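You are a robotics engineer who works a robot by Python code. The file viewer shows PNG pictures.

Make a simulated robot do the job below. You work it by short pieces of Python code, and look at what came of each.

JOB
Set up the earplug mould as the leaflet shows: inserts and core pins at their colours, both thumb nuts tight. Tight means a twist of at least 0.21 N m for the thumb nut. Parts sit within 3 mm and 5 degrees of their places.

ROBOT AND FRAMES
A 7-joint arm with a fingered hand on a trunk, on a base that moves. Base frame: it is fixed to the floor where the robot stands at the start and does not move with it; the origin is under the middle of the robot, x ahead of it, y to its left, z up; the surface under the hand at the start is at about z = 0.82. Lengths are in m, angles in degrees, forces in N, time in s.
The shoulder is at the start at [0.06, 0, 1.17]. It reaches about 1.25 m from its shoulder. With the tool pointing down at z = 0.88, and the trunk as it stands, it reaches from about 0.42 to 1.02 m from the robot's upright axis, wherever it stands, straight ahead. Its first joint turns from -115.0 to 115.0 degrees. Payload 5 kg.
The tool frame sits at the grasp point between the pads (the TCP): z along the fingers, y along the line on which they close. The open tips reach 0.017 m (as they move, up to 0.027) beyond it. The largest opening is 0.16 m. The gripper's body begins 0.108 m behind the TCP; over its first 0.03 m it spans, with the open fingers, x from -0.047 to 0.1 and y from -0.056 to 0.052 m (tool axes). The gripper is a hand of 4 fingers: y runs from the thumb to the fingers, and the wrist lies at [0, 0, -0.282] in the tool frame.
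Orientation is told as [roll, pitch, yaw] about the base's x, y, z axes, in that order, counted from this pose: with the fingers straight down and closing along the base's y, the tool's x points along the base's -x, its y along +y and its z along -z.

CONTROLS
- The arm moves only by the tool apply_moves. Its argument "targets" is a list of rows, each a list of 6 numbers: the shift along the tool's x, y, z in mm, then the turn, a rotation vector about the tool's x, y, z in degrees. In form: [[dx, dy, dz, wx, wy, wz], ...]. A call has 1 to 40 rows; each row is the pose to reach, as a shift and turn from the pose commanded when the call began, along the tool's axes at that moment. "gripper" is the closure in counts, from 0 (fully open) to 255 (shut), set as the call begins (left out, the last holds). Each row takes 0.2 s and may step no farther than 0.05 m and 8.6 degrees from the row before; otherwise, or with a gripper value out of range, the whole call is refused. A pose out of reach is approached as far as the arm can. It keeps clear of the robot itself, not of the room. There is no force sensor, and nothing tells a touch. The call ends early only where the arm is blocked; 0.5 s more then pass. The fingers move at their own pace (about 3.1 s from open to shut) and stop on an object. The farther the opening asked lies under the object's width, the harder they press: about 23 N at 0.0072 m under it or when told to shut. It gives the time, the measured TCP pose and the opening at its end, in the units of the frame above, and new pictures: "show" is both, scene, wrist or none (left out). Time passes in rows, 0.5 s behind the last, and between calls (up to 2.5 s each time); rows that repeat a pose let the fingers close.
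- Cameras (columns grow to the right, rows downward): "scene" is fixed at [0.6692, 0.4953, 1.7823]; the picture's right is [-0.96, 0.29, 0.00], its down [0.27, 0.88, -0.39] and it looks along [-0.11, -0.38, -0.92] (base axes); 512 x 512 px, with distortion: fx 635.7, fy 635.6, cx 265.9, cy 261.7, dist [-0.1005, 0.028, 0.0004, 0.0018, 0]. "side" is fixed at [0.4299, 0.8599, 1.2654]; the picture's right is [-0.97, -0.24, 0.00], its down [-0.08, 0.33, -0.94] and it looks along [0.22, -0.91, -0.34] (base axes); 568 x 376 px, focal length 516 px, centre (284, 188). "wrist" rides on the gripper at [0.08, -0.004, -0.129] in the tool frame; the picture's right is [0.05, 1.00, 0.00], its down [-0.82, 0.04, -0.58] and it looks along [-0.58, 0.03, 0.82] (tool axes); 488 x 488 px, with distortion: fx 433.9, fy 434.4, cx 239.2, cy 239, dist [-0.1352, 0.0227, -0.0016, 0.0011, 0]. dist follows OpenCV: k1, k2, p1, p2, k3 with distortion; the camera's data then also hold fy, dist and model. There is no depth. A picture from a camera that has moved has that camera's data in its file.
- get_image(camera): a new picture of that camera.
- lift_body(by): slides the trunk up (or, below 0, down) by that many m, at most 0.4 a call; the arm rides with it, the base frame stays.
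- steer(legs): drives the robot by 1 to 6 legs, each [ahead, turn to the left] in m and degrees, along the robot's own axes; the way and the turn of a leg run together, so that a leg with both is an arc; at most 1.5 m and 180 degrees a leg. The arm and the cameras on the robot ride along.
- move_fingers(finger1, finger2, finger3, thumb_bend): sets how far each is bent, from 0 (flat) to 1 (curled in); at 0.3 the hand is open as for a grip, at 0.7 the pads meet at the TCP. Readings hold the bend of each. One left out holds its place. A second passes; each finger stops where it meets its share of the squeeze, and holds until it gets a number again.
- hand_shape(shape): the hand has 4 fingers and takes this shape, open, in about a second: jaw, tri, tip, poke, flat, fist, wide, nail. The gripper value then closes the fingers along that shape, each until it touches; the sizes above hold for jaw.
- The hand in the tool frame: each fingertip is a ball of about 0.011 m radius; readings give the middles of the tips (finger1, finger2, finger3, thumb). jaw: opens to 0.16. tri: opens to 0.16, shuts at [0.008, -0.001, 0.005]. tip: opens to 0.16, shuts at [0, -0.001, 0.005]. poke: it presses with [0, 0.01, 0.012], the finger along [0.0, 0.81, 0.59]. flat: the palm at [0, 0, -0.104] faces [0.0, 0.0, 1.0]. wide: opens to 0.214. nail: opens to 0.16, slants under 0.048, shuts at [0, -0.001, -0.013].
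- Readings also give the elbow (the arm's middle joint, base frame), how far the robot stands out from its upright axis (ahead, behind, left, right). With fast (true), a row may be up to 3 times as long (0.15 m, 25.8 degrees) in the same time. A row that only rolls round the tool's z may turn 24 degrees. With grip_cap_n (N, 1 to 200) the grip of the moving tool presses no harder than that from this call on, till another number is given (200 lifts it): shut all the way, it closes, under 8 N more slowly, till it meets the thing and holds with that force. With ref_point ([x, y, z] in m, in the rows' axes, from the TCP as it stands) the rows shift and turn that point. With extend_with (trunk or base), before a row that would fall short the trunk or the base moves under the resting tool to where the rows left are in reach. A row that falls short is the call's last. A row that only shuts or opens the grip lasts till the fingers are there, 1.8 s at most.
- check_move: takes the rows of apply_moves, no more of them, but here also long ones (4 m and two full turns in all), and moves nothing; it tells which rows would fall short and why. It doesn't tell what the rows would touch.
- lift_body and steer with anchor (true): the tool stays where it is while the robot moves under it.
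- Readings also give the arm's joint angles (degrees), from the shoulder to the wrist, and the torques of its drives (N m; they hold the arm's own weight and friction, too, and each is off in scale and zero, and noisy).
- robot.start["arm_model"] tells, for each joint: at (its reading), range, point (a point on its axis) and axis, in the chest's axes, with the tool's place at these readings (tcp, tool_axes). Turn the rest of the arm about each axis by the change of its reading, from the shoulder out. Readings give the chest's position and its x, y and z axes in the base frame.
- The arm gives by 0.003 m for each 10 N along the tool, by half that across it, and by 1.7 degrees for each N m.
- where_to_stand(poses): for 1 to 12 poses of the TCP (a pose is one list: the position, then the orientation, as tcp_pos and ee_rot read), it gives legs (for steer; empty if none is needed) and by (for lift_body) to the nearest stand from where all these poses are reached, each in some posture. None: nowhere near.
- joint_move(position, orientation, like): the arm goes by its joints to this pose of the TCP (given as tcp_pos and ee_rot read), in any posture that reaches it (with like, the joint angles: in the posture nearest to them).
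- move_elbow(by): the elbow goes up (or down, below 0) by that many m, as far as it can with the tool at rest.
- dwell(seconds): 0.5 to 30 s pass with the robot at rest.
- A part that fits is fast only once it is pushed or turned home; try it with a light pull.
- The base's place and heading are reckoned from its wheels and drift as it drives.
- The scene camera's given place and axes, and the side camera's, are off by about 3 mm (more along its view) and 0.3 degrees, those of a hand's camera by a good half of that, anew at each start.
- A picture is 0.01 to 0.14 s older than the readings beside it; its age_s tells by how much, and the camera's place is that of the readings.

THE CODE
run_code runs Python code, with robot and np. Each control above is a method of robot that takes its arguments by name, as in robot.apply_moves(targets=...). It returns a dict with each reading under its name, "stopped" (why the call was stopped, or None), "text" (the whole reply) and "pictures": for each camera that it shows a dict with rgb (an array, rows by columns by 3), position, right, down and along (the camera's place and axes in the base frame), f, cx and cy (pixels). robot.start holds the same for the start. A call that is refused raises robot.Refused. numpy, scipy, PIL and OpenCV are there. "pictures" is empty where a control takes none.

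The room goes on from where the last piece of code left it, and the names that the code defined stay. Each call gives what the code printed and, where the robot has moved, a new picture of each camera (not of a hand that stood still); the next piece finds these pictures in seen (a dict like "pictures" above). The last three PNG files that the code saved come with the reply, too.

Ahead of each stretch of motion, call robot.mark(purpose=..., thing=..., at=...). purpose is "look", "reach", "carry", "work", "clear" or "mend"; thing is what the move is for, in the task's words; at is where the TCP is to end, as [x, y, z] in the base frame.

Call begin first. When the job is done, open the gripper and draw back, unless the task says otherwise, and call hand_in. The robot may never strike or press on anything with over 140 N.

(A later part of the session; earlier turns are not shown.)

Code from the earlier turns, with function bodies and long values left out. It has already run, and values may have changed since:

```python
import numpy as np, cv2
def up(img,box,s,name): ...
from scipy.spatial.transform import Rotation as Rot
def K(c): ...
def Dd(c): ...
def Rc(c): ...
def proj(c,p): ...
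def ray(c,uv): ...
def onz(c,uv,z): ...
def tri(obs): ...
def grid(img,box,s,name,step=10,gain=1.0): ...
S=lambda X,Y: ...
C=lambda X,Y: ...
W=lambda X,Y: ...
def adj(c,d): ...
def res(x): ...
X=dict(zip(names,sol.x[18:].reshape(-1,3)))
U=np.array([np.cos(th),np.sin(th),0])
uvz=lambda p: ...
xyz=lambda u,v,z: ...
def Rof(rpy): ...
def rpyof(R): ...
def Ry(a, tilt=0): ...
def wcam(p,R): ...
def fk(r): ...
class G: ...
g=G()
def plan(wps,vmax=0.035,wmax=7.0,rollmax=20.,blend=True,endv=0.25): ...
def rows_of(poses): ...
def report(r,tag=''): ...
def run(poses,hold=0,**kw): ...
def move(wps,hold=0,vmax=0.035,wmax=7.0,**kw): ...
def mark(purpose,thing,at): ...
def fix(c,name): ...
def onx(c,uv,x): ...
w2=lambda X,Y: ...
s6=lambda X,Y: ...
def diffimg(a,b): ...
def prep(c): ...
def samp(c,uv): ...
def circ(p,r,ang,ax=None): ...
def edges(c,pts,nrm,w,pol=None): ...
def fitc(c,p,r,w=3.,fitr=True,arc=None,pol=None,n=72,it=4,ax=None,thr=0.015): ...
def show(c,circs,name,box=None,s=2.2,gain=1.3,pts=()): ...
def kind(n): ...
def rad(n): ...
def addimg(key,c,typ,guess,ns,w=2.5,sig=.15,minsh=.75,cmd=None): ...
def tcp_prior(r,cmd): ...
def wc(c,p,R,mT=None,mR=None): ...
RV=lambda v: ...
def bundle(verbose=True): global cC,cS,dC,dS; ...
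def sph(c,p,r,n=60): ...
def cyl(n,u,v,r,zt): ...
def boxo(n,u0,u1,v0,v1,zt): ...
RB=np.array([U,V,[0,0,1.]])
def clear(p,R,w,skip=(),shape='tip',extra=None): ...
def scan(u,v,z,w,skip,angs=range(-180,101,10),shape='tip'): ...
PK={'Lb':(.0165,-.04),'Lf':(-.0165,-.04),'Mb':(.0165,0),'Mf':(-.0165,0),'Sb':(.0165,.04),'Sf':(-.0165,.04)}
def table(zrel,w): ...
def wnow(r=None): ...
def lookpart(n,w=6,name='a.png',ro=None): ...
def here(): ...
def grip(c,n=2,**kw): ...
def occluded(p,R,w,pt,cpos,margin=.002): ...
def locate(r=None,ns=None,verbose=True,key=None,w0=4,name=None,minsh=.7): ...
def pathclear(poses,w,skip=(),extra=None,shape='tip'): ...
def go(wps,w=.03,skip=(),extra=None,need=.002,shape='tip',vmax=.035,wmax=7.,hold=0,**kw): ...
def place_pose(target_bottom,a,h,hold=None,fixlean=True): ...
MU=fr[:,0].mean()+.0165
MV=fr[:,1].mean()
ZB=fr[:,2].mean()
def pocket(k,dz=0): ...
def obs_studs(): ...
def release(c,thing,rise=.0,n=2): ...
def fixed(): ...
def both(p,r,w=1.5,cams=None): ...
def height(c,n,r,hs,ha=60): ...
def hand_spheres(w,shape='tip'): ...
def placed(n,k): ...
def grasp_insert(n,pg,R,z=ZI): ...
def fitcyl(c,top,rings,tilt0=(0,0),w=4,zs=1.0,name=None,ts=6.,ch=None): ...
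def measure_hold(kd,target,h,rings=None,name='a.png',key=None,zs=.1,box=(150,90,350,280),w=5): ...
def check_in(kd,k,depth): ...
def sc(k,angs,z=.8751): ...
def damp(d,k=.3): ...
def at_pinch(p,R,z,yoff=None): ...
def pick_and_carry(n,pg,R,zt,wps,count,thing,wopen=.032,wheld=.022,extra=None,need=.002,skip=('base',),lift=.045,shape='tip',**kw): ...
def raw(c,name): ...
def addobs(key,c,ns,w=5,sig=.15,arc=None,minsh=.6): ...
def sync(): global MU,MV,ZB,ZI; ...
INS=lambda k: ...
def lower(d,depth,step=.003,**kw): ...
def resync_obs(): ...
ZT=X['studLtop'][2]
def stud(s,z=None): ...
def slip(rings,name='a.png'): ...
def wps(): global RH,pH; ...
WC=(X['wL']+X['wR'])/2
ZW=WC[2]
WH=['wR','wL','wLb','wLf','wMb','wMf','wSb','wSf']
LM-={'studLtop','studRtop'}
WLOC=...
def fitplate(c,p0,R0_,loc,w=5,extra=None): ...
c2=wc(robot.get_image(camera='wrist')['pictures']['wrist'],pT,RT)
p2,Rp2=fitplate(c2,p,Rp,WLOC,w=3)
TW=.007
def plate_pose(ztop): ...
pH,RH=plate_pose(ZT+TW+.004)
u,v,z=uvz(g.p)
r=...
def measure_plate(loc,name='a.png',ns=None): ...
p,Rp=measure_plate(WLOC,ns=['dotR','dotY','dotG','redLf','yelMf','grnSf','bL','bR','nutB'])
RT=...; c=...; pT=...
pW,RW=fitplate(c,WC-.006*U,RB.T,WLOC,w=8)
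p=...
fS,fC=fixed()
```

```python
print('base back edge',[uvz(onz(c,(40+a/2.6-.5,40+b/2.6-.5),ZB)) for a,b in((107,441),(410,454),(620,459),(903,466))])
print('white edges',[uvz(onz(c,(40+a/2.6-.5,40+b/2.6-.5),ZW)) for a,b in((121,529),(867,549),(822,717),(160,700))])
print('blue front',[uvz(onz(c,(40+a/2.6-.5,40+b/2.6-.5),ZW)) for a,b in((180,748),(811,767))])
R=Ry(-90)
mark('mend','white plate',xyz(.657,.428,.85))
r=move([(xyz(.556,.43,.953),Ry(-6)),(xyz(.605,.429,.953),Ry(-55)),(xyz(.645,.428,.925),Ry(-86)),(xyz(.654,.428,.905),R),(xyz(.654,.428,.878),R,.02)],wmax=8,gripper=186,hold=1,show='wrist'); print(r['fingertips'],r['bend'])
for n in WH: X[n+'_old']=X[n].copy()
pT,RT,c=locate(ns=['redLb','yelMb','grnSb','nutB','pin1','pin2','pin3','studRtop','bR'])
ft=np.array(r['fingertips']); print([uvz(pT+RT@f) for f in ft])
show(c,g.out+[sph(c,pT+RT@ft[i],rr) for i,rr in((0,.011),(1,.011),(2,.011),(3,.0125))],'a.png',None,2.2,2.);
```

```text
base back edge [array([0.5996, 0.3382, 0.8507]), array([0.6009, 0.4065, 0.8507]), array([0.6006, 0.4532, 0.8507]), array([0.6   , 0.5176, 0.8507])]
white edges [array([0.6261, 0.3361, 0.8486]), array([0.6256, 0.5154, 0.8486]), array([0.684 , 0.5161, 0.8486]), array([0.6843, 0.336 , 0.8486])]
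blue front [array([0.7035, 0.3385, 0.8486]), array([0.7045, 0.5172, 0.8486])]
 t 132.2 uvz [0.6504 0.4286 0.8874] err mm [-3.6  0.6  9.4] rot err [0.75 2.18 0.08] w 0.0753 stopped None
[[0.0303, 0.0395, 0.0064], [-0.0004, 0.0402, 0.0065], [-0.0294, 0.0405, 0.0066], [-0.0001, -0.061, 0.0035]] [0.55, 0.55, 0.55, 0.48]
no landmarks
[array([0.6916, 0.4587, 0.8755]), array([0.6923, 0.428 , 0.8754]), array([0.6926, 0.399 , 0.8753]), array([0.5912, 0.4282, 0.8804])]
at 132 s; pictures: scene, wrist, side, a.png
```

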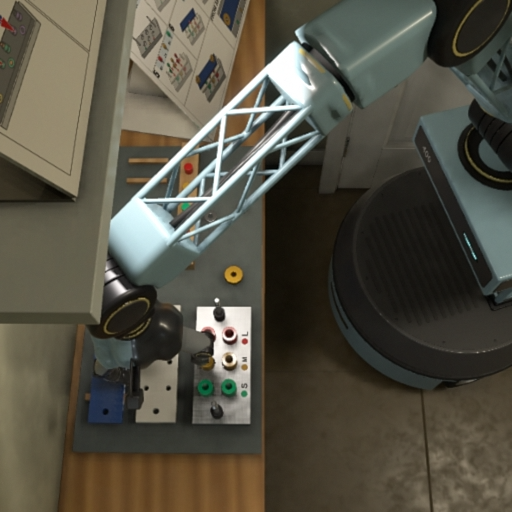

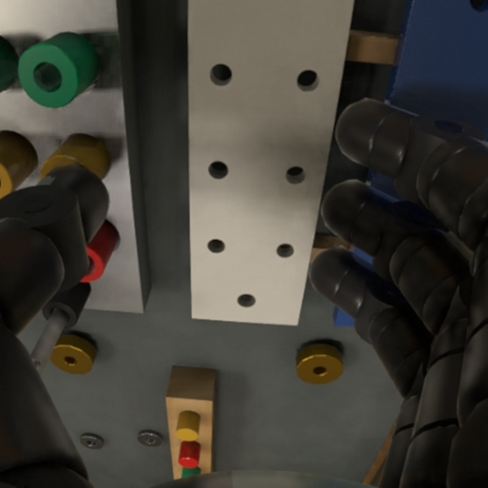

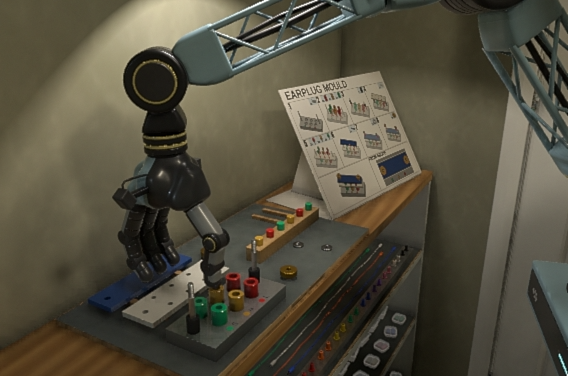

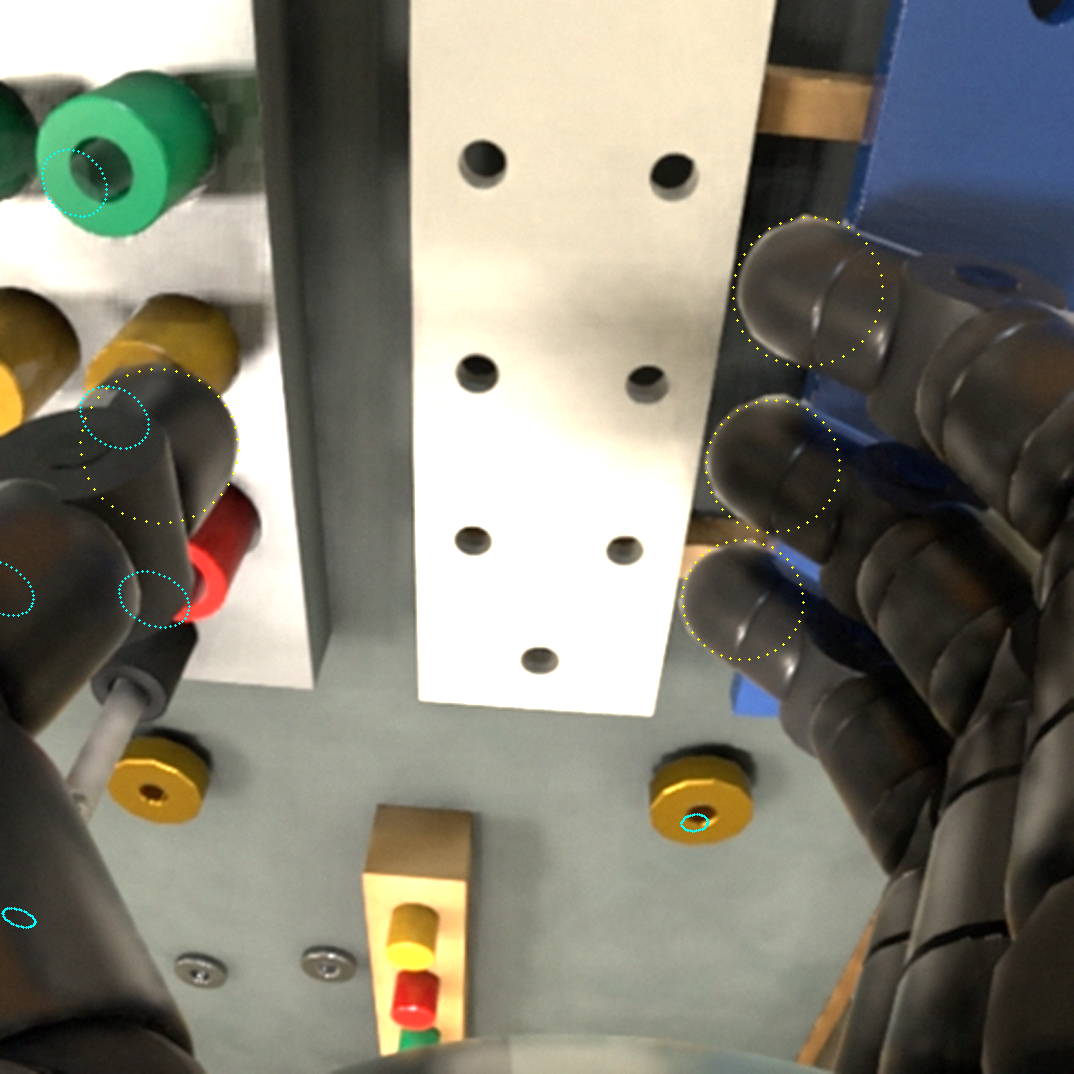

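```python
r=run([(xyz(.654,.428,.888),R),(xyz(.654,.428,.893),R)],hold=2,show='wrist'); print(r['fingertips'],r['bend'])
pT,RT,c=locate(ns=['redLb','yelMb','grnSb','grnSf','yelMf','nutB','nutF','pin1','pin2','pin3','studRtop','bR','bL'])
ft=np.array(r['fingertips']); print([uvz(pT+RT@f) for f in ft])
show(c,g.out+[sph(c,pT+RT@ft[i],rr) for i,rr in((0,.011),(1,.011),(2,.011),(3,.0125))],'a.png',None,2.2,1.6)
fS,fC=fixed(); show(fS,[(pocket(k,.022),.011) for k in PK],'b.png',(110,200,300,360),5.5,1.5);
```

```text
t 134.5 uvz [0.6532 0.4288 0.8931] err mm [-0.8  0.8  0.1] rot err [0.03 0.1  0.08] w 0.0582 stopped None
[[0.0303, 0.0395, 0.0064], [0.0001, 0.0385, 0.0054], [-0.0295, 0.0388, 0.0059], [0.0007, -0.041, 0.0033]] [0.56, 0.56, 0.56, 0.55]
located by 4 ['grnSb', 'nutB', 'pin2', 'yelMb'] rms px 0.19 true-cmd mm [-0.33  0.39  0.04] rot [-0.03  0.    0.01]
[array([0.6932, 0.4587, 0.8866]), array([0.6922, 0.4285, 0.8876]), array([0.6925, 0.3989, 0.8872]), array([0.6127, 0.4291, 0.8897])]
at 135 s; pictures: scene, wrist, side, a.png, b.png
```

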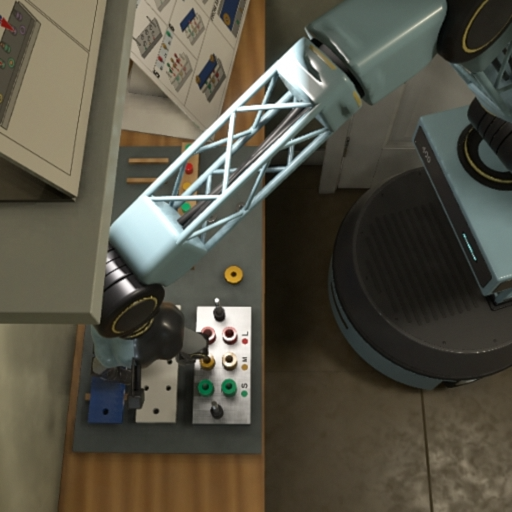

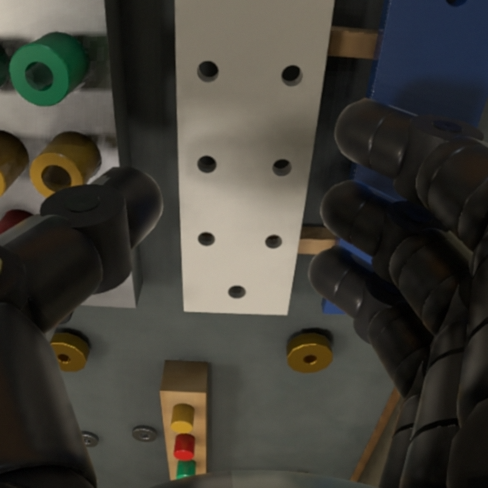

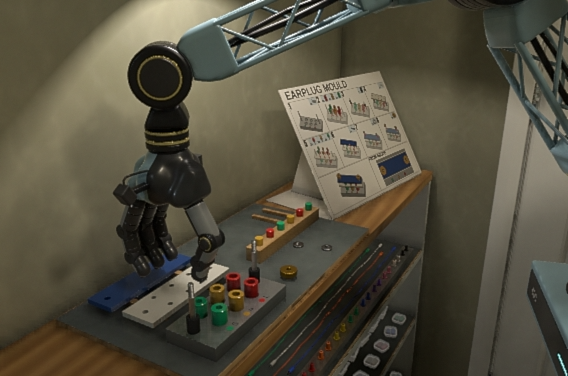

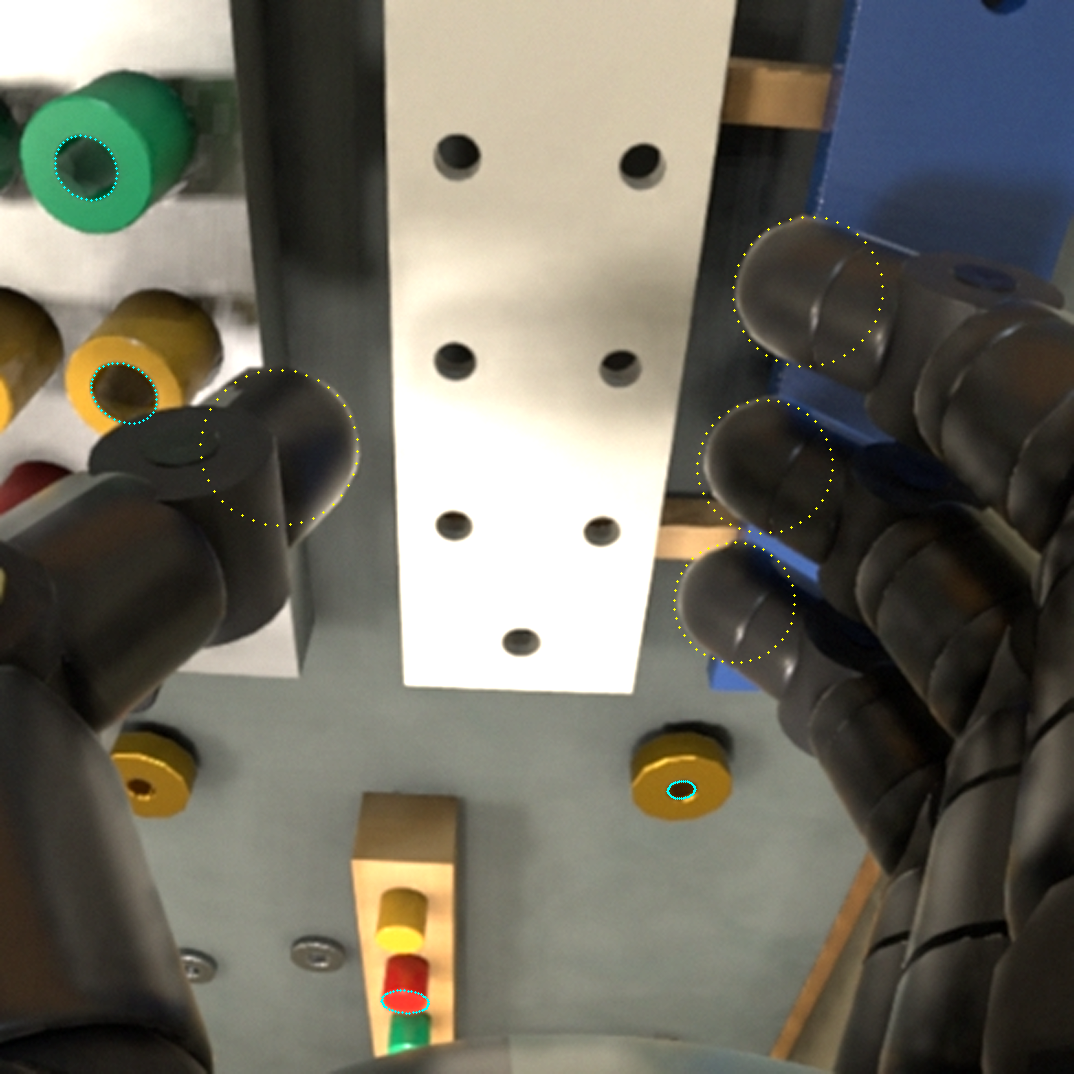

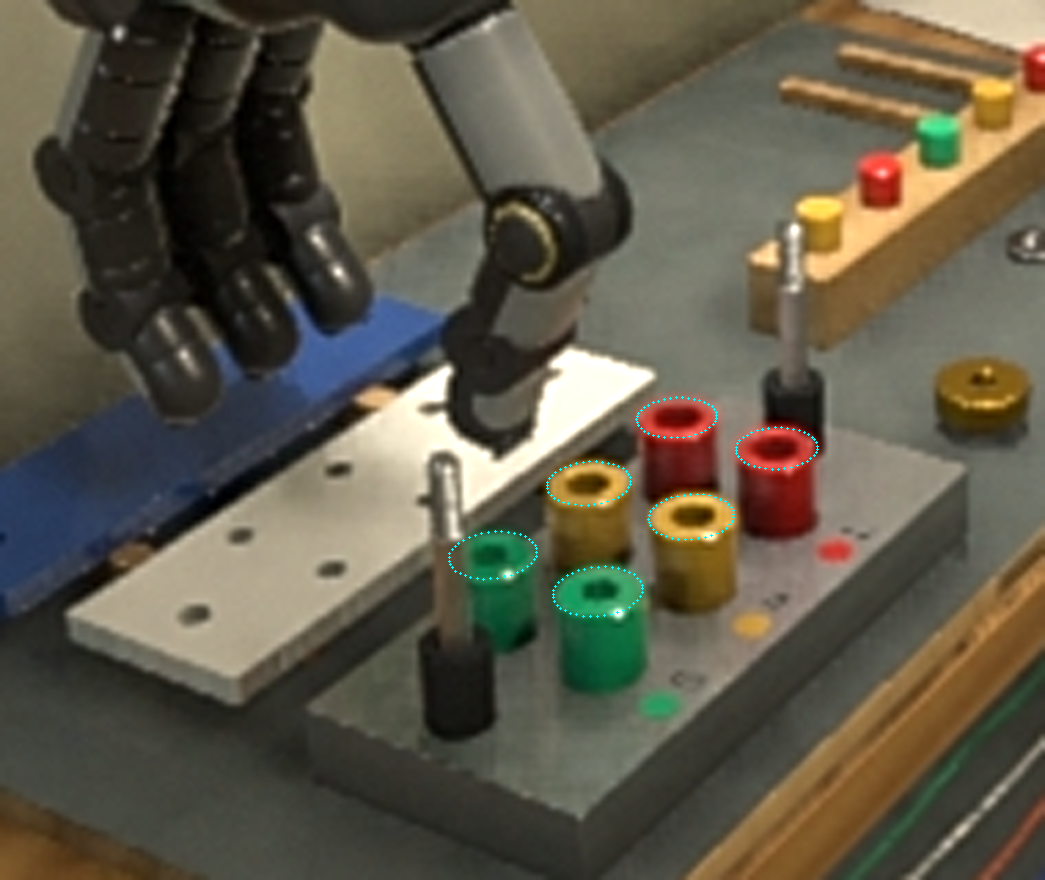

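```python
mark('work','blue plate',xyz(.6637,.428,.860))
r=move([(xyz(.655,.4278,.870),R),(xyz(.655,.4278,.860),R,.006)],vmax=.015)
r=run([(xyz(.661,.4278,.860),R),(xyz(.6637,.4278,.860),R)],gripper=176,hold=1,show='wrist'); print(r['fingertips'])
pT,RT,c=locate(ns=['redLb','yelMb','grnSb','nutB','nutF','pin1','pin2','pin3','studRtop'])
ft=np.array(r['fingertips']); print([uvz(pT+RT@f) for f in ft])
pW2,RW2=fitplate(c,pW+.002*U,RW,WLOC,w=8); print('white',uvz(pW2))
show(c,g.out+g.pl+[sph(c,pT+RT@ft[i],rr) for i,rr in((0,.011),(1,.011),(2,.011),(3,.0125))],'a.png',None,2.2,1.6)
fS,fC=fixed()
for n in('bL','bR'):
    p,rr,e,sh=fitc(fS,X[n]+.01*U,rad(n),w=4); print(n,uvz(p),sh)
show(fS,[],'b.png',(70,200,260,340),5.5,1.5);
```

```text
t 135.8 uvz [0.6547 0.4276 0.8602] err mm [-0.3 -0.2  0.2] rot err [0.03 0.1  0.08] w 0.0582 stopped None
 t 136.9 uvz [0.6628 0.4272 0.8595] err mm [-0.9 -0.6 -0.5] rot err [0.03 0.1  0.08] w 0.0668 stopped None
[[0.0303, 0.043, 0.0064], [0.0002, 0.0433, 0.0055], [-0.0306, 0.0425, 0.0069], [-0.0002, -0.0456, 0.0043]]
located by 2 ['nutB', 'pin1'] rms px 0.19 true-cmd mm [-0.16 -0.17  0.37] rot [-0.02  0.03  0.03]
[array([0.7065, 0.4579, 0.8539]), array([0.7068, 0.4278, 0.8549]), array([0.7061, 0.397 , 0.8535]), array([0.6179, 0.4274, 0.8561])]
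plate by ['wR', 'wLb', 'wLf', 'wMb', 'wMf', 'wSb', 'wSf'] rms 0.05065923368621468 tilt about u,v,z [-0.03  0.1   0.22]
white [0.6564 0.426  0.8487]
bL [0.7426 0.5022 0.8486] 1.0
bR [0.7425 0.3528 0.8486] 0.9444444444444444
at 137 s; pictures: scene, wrist, side, a.png, b.png
```

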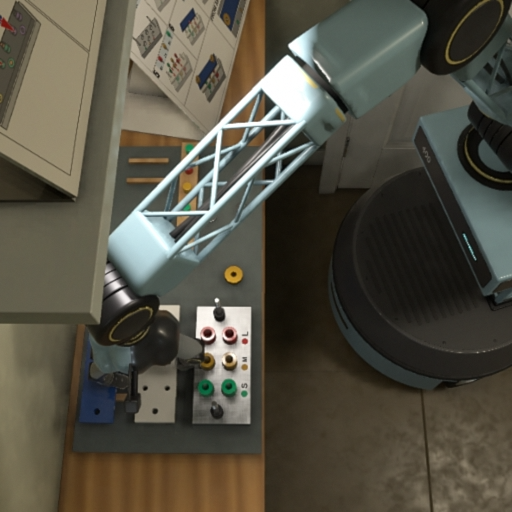

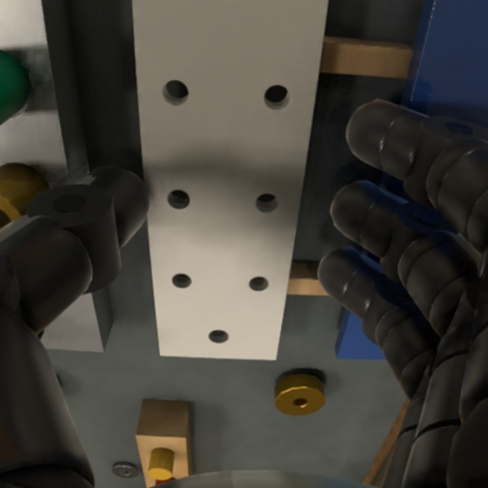

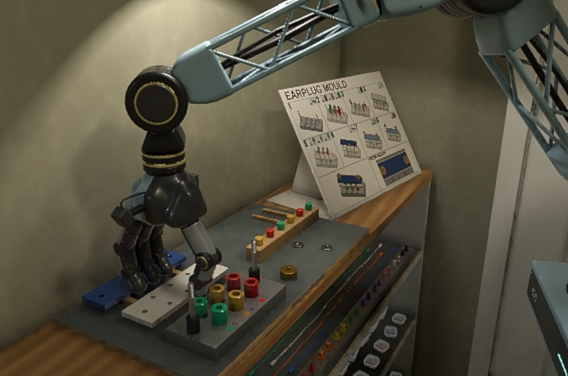

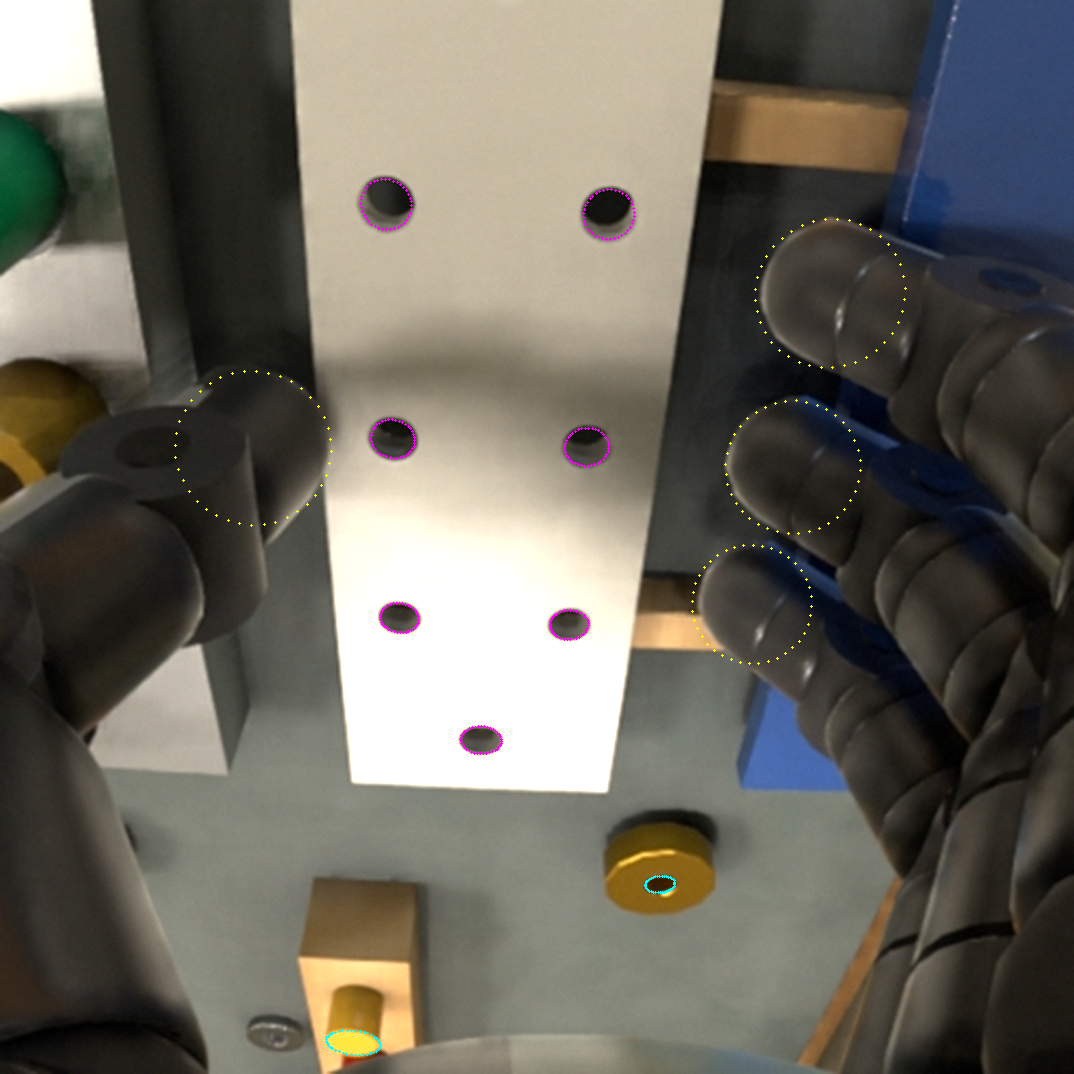

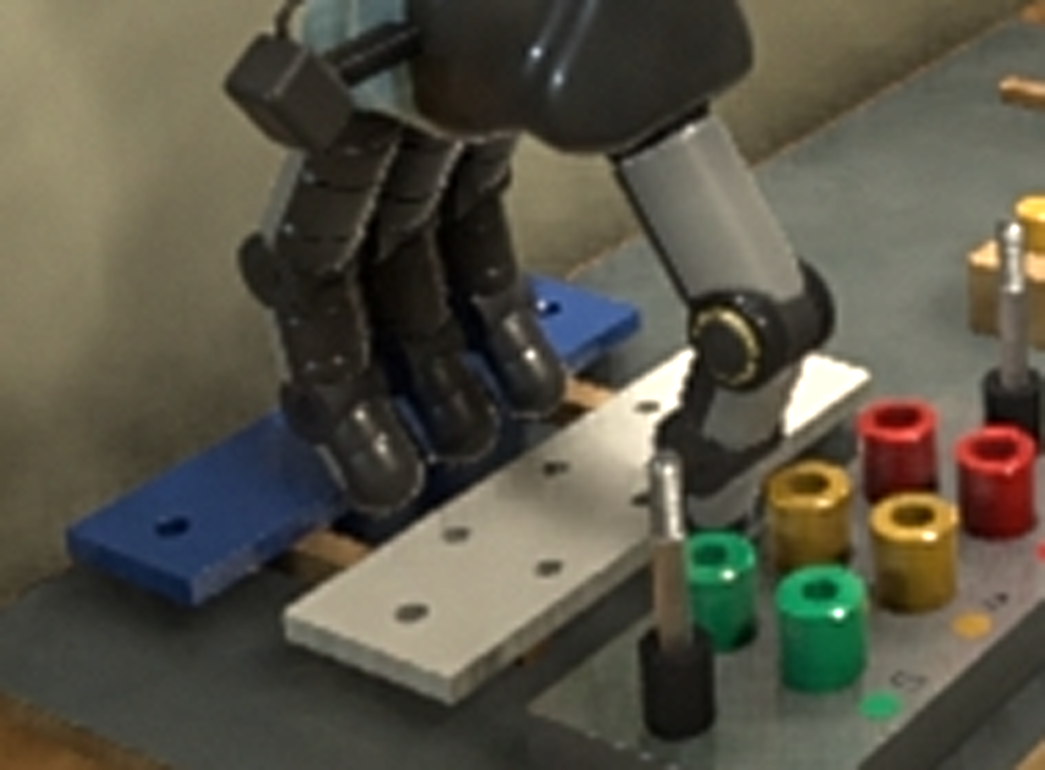

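```python
LM-={'bL','bR'}
mark('reach','white plate',xyz(.6587,.4275,.8503))
r=run([(xyz(.660,.4275,.860),R),(xyz(.6589,.4275,.8585),R),(xyz(.6589,.4275,.855),R),(xyz(.6589,.4275,.852),R),(xyz(.6589,.4275,.8503),R)],gripper=180); print(r['fingertips'])
assert abs(r['tcp_pos'][2]-.8503)<.002
mark('carry','white plate',xyz(MU,MV,ZB+.031))
p0=g.p.copy()
r=run([here(),here(),here()]+[(p0+[0,0,z],R) for z in(.003,.009,.018,.03)],hold=1,gripper=197,show='wrist'); print(r['fingertips'],r['bend'])
pT,RT,c=locate(ns=['redLb','yelMb','grnSb','nutB','nutF','pin1','pin2','pin3','studRtop'])
p,Rp=fitplate(c,pW2+[0,0,.03]+.001*U,RW2,WLOC,w=8); print(uvz(p-pW2)*1e3,'in tool',RT.T@(p-pT)*1e3)
show(c,g.out+g.pl,'a.png',None,2.2,1.5);
```

```text
t 138.3 uvz [0.6586 0.4279 0.8507] err mm [-0.3  0.4  0.4] rot err [0.03 0.1  0.08] w 0.0625 stopped None
[[0.0311, 0.0422, 0.0058], [-0.0002, 0.0417, 0.0064], [-0.0298, 0.0411, 0.0066], [0.0005, -0.0434, 0.0034]]
 t 140.7 uvz [0.658  0.4271 0.8805] err mm [-0.9 -0.4  0.2] rot err [0.03 0.1  0.08] w 0.0542 stopped None
[[0.0301, 0.0369, 0.0058], [0.0006, 0.0372, 0.0064], [-0.0303, 0.0369, 0.0066], [0.0006, -0.0384, 0.0039]] [0.57, 0.57, 0.57, 0.56]
located by 4 ['nutB', 'pin1', 'pin2', 'yelMb'] rms px 0.19 true-cmd mm [-0.96  0.71 -0.46] rot [ 0.02  0.   -0.01]
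plate by ['wR', 'wLb', 'wLf', 'wMb', 'wMf', 'wSb', 'wSf'] rms 0.05824474747007304 tilt about u,v,z [-0.    0.55  0.1 ]
[ 1.4791  0.9374 30.556 ] in tool [-1.2344 -0.0958  0.5601]
at 141 s; pictures: scene, wrist, side, a.png
```

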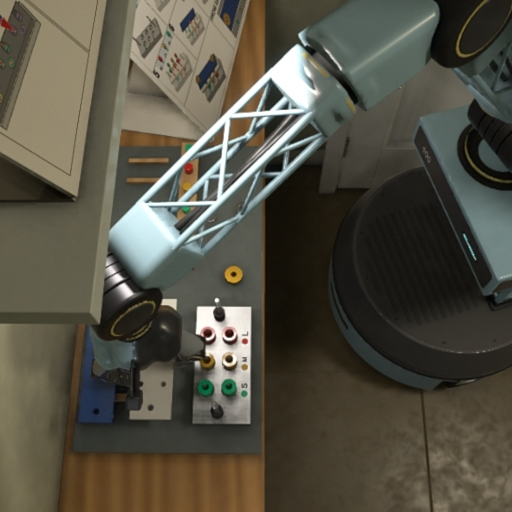

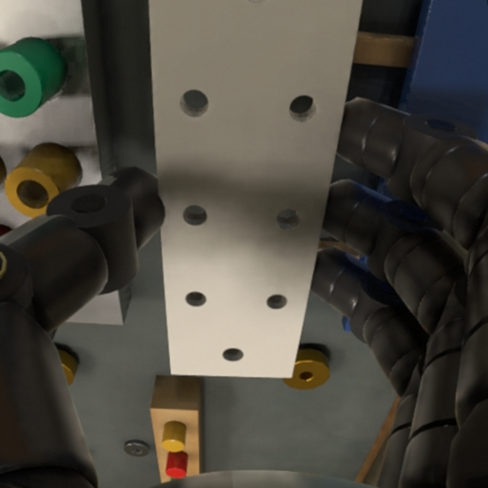

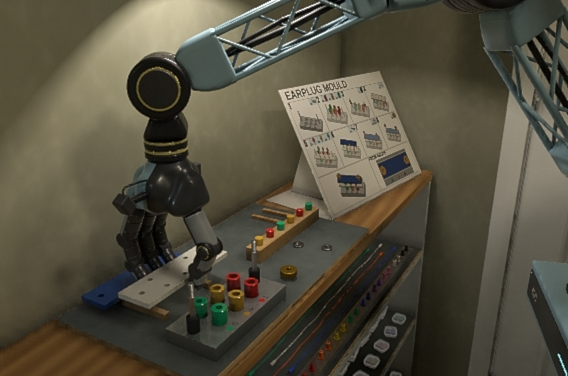

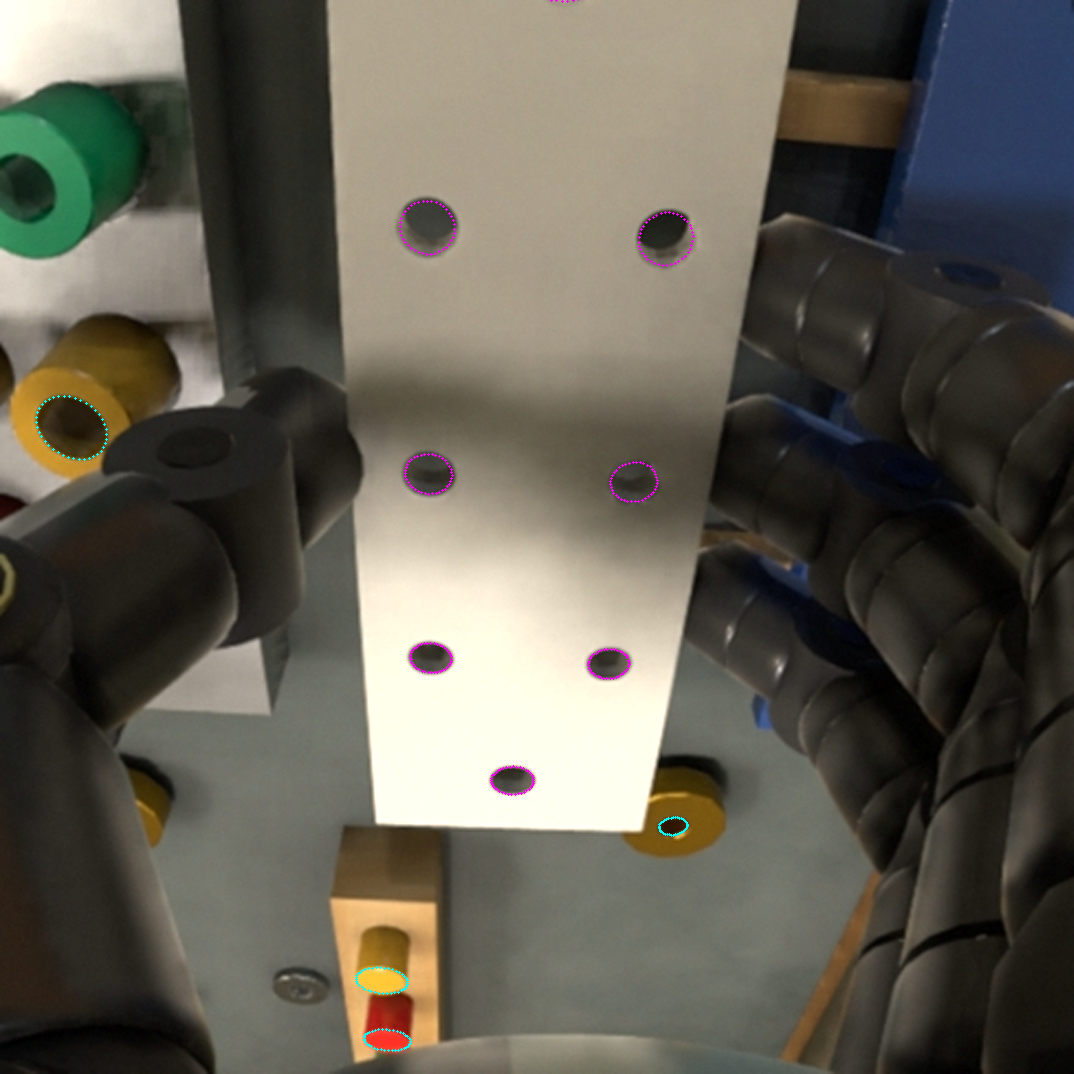

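```python
g.ph=(RT.T@(p-pT),RT.T@Rp)
for n in('bL','bR'):
    X[n+'_old']=X[n].copy()
pH,RH=plate_pose(ZT+TW+.004)
mark('carry','white plate',plate_pose(ZB+.029)[0])
u,v,z=uvz(g.p)
r=move([(xyz(u-.008,v,.92),RH),(xyz(u-.04,v+.001,.943),RH),(pH+[0,0,.008]+.012*U,RH),(pH,RH,.01)],vmax=.022,hold=1,show='wrist'); print(r['fingertips'])
LMP=['dotR','dotY','dotG','nutB','nutF','washB','washF']+['pin%d'%i for i in range(1,7)]
p,Rp=measure_plate(WLOC,ns=LMP)
```

```text
t 143.0 uvz [0.5646 0.4305 0.9336] err mm [ 0.2  1.1 -1.1] rot err [-0.01  0.04  0.19] w 0.0542 stopped None
[[0.0301, 0.0369, 0.0058], [0.0006, 0.0372, 0.0064], [-0.0303, 0.0369, 0.0066], [0.0006, -0.0384, 0.0039]]
located by 4 ['pin1', 'pin2', 'pin3', 'pin4'] rms px 0.22 true-cmd mm [ 0.13  0.08 -0.22] rot [-0.01  0.02  0.14]
plate by ['wR', 'wLb', 'wLf', 'wMb', 'wMf', 'wSb', 'wSf'] rms 0.03195506186143351 tilt about u,v,z [ 0.08 -0.01  0.11]
moved in the grip mm [ 0.13  0.06 -0.21] deg [-0.02  0.09  0.03]
hole R underside - stud top [0.335  0.2188 3.8925]
hole L underside - stud top [0.0533 0.2184 4.0896]
at 143 s; pictures: scene, wrist, side, a.png
```

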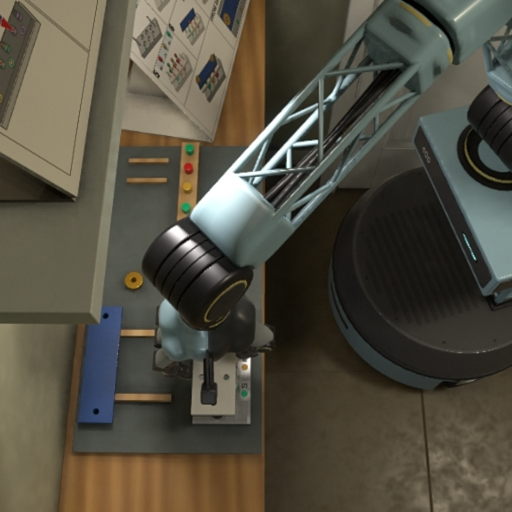

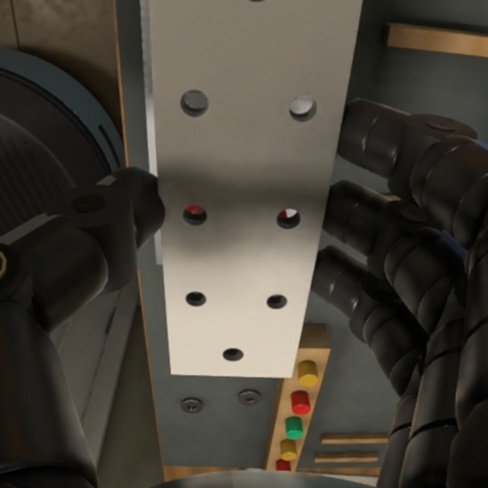

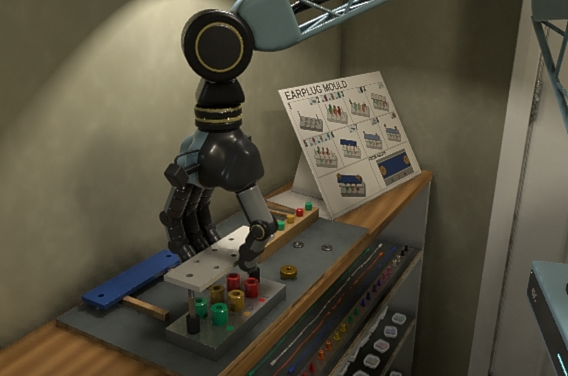

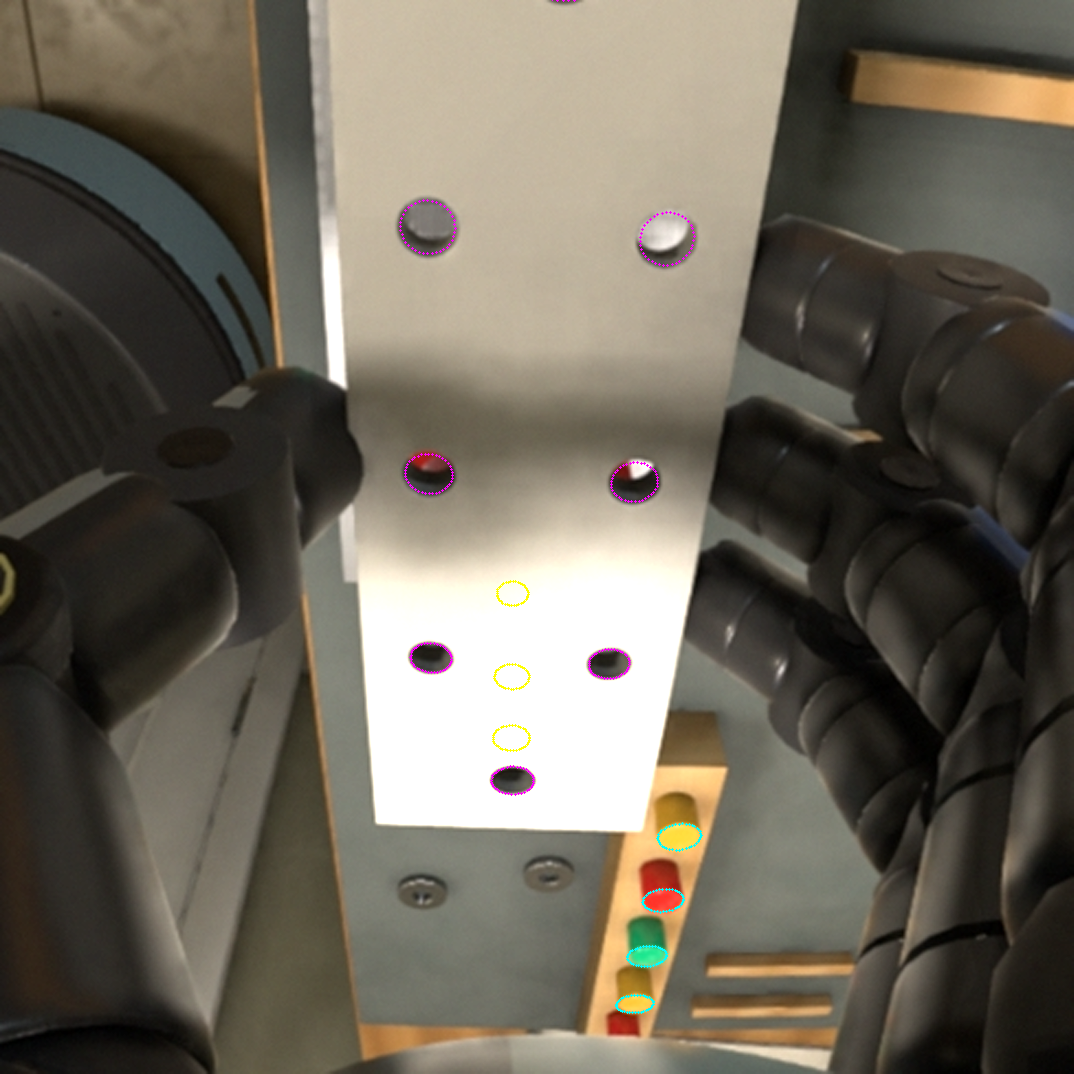

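```python
fS,fC=fixed()
for n in('wL','wSf','wSb','wMb','wLb','wR'):
    q=p+Rp@np.r_[WLOC[n],0]
    for nm_,cc in(('side',fS),('scene',fC)):
        pp,rr,e,sh=fitc(cc,q,rad(n),w=1.5); print(n,nm_,np.round(uvz(pp-q)*1e3,2),round(rr*1e3,1),round(sh,2),end=' | ')
    print()
show(fS,g.pl+[(stud('L'),.003)],'a.png',(140,210,300,360),7,1.3); show(fC,g.pl,'b.png',(170,340,270,440),9,1.);
```

```text
wL side [0.54 0.22 0.  ] 4.3 1.0 | wL scene [ 1.39 -1.32  0.  ] 6.6 0.46 | 
wSf side [0.21 0.13 0.  ] 3.8 1.0 | wSf scene [-0.31  0.47  0.  ] 3.9 1.0 | 
wSb side [0.15 0.19 0.  ] 3.9 1.0 | wSb scene [0.73 0.35 0.  ] 3.6 0.81 | 
wMb side [ 2.07 -2.49  0.  ] 0.2 0.97 | wMb scene [-0.07  1.41  0.  ] 2.2 0.81 | 
wLb side [ 0.18 -0.1   0.  ] 3.8 1.0 | wLb scene [-0.99 -0.12  0.  ] 0.0 0.64 | 
wR side [-1.1  -5.61  0.  ] 10.5 0.49 | wR scene [-1.56  1.25  0.  ] 2.1 0.67 |
at 143 s; pictures: a.png, b.png
```

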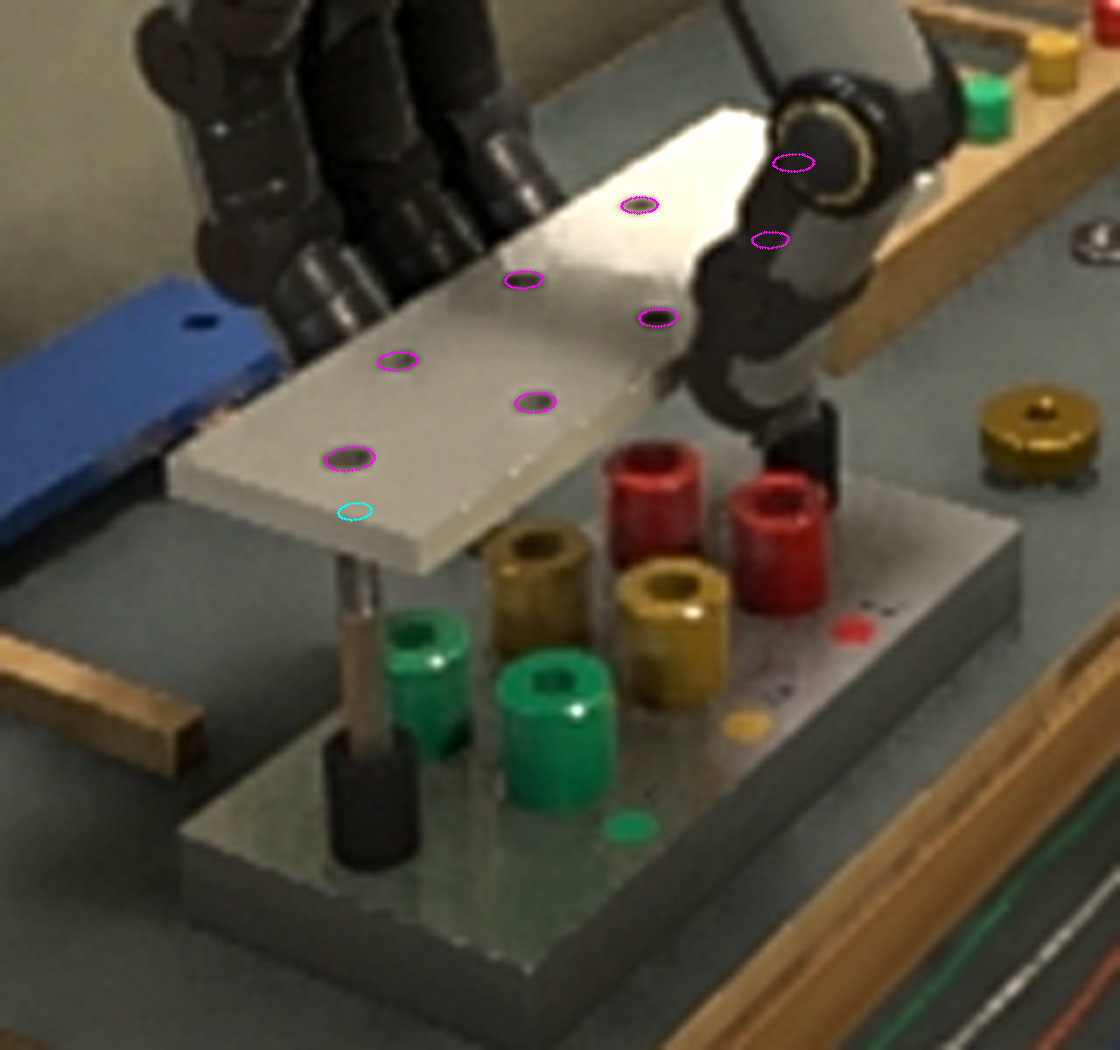

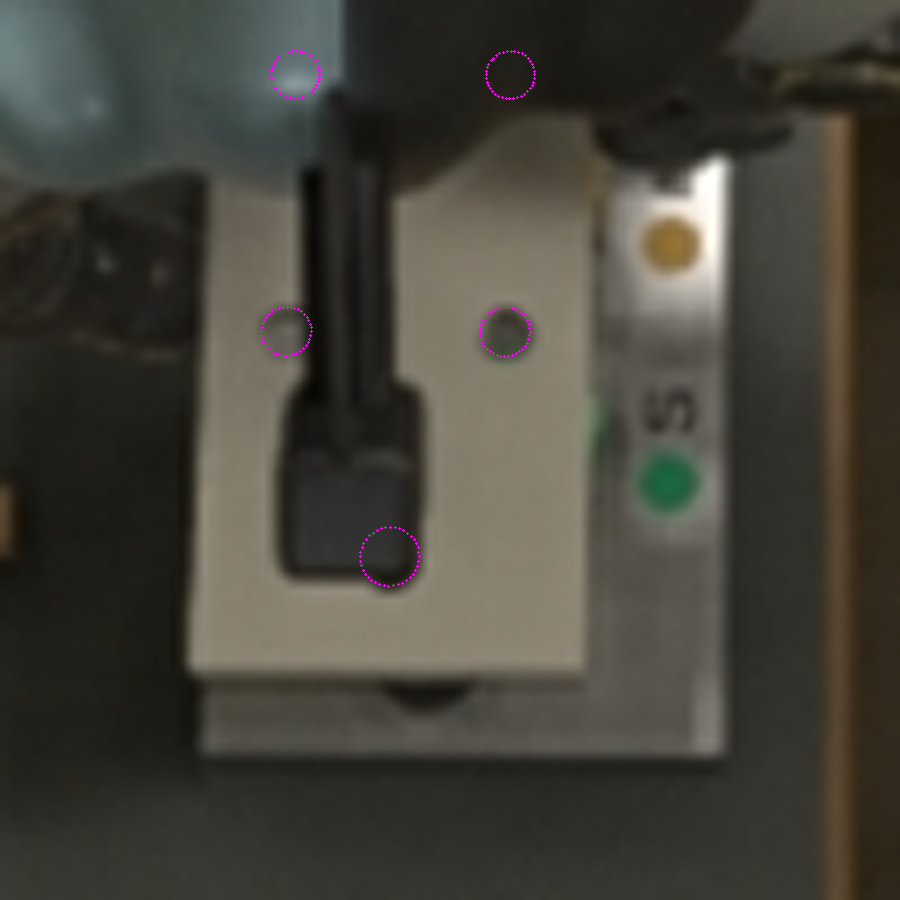

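```python
d=xyz(.0004,.0004,.004)
r=lower(d,.009,step=.0025,show='wrist')
p,Rp=measure_plate(WLOC,ns=LMP)
fS,fC=fixed(); show(fS,g.pl+[(stud('L'),.003)],'b.png',(140,210,300,360),7,1.3);
```

```text
t 144.7 uvz [0.5653 0.4291 0.9213] err mm [ 1.3  0.1 -0.4] rot err [-0.1   0.07  0.19] w 0.0542 stopped None
located by 3 ['pin1', 'pin2', 'pin3'] rms px 0.2 true-cmd mm [ 0.54 -0.13 -0.07] rot [-0.06  0.04  0.12]
plate by ['wR', 'wLb', 'wLf', 'wMb', 'wMf', 'wSb', 'wSf'] rms 0.0487525397739035 tilt about u,v,z [-0.03  0.    0.08]
moved in the grip mm [-0.03 -0.01  0.07] deg [ 0.01 -0.06  0.  ]
hole R underside - stud top [ 0.2956 -0.4268 -8.8847]
hole L underside - stud top [ 0.0851 -0.427  -8.9662]
at 145 s; pictures: scene, wrist, side, a.png, b.png
```

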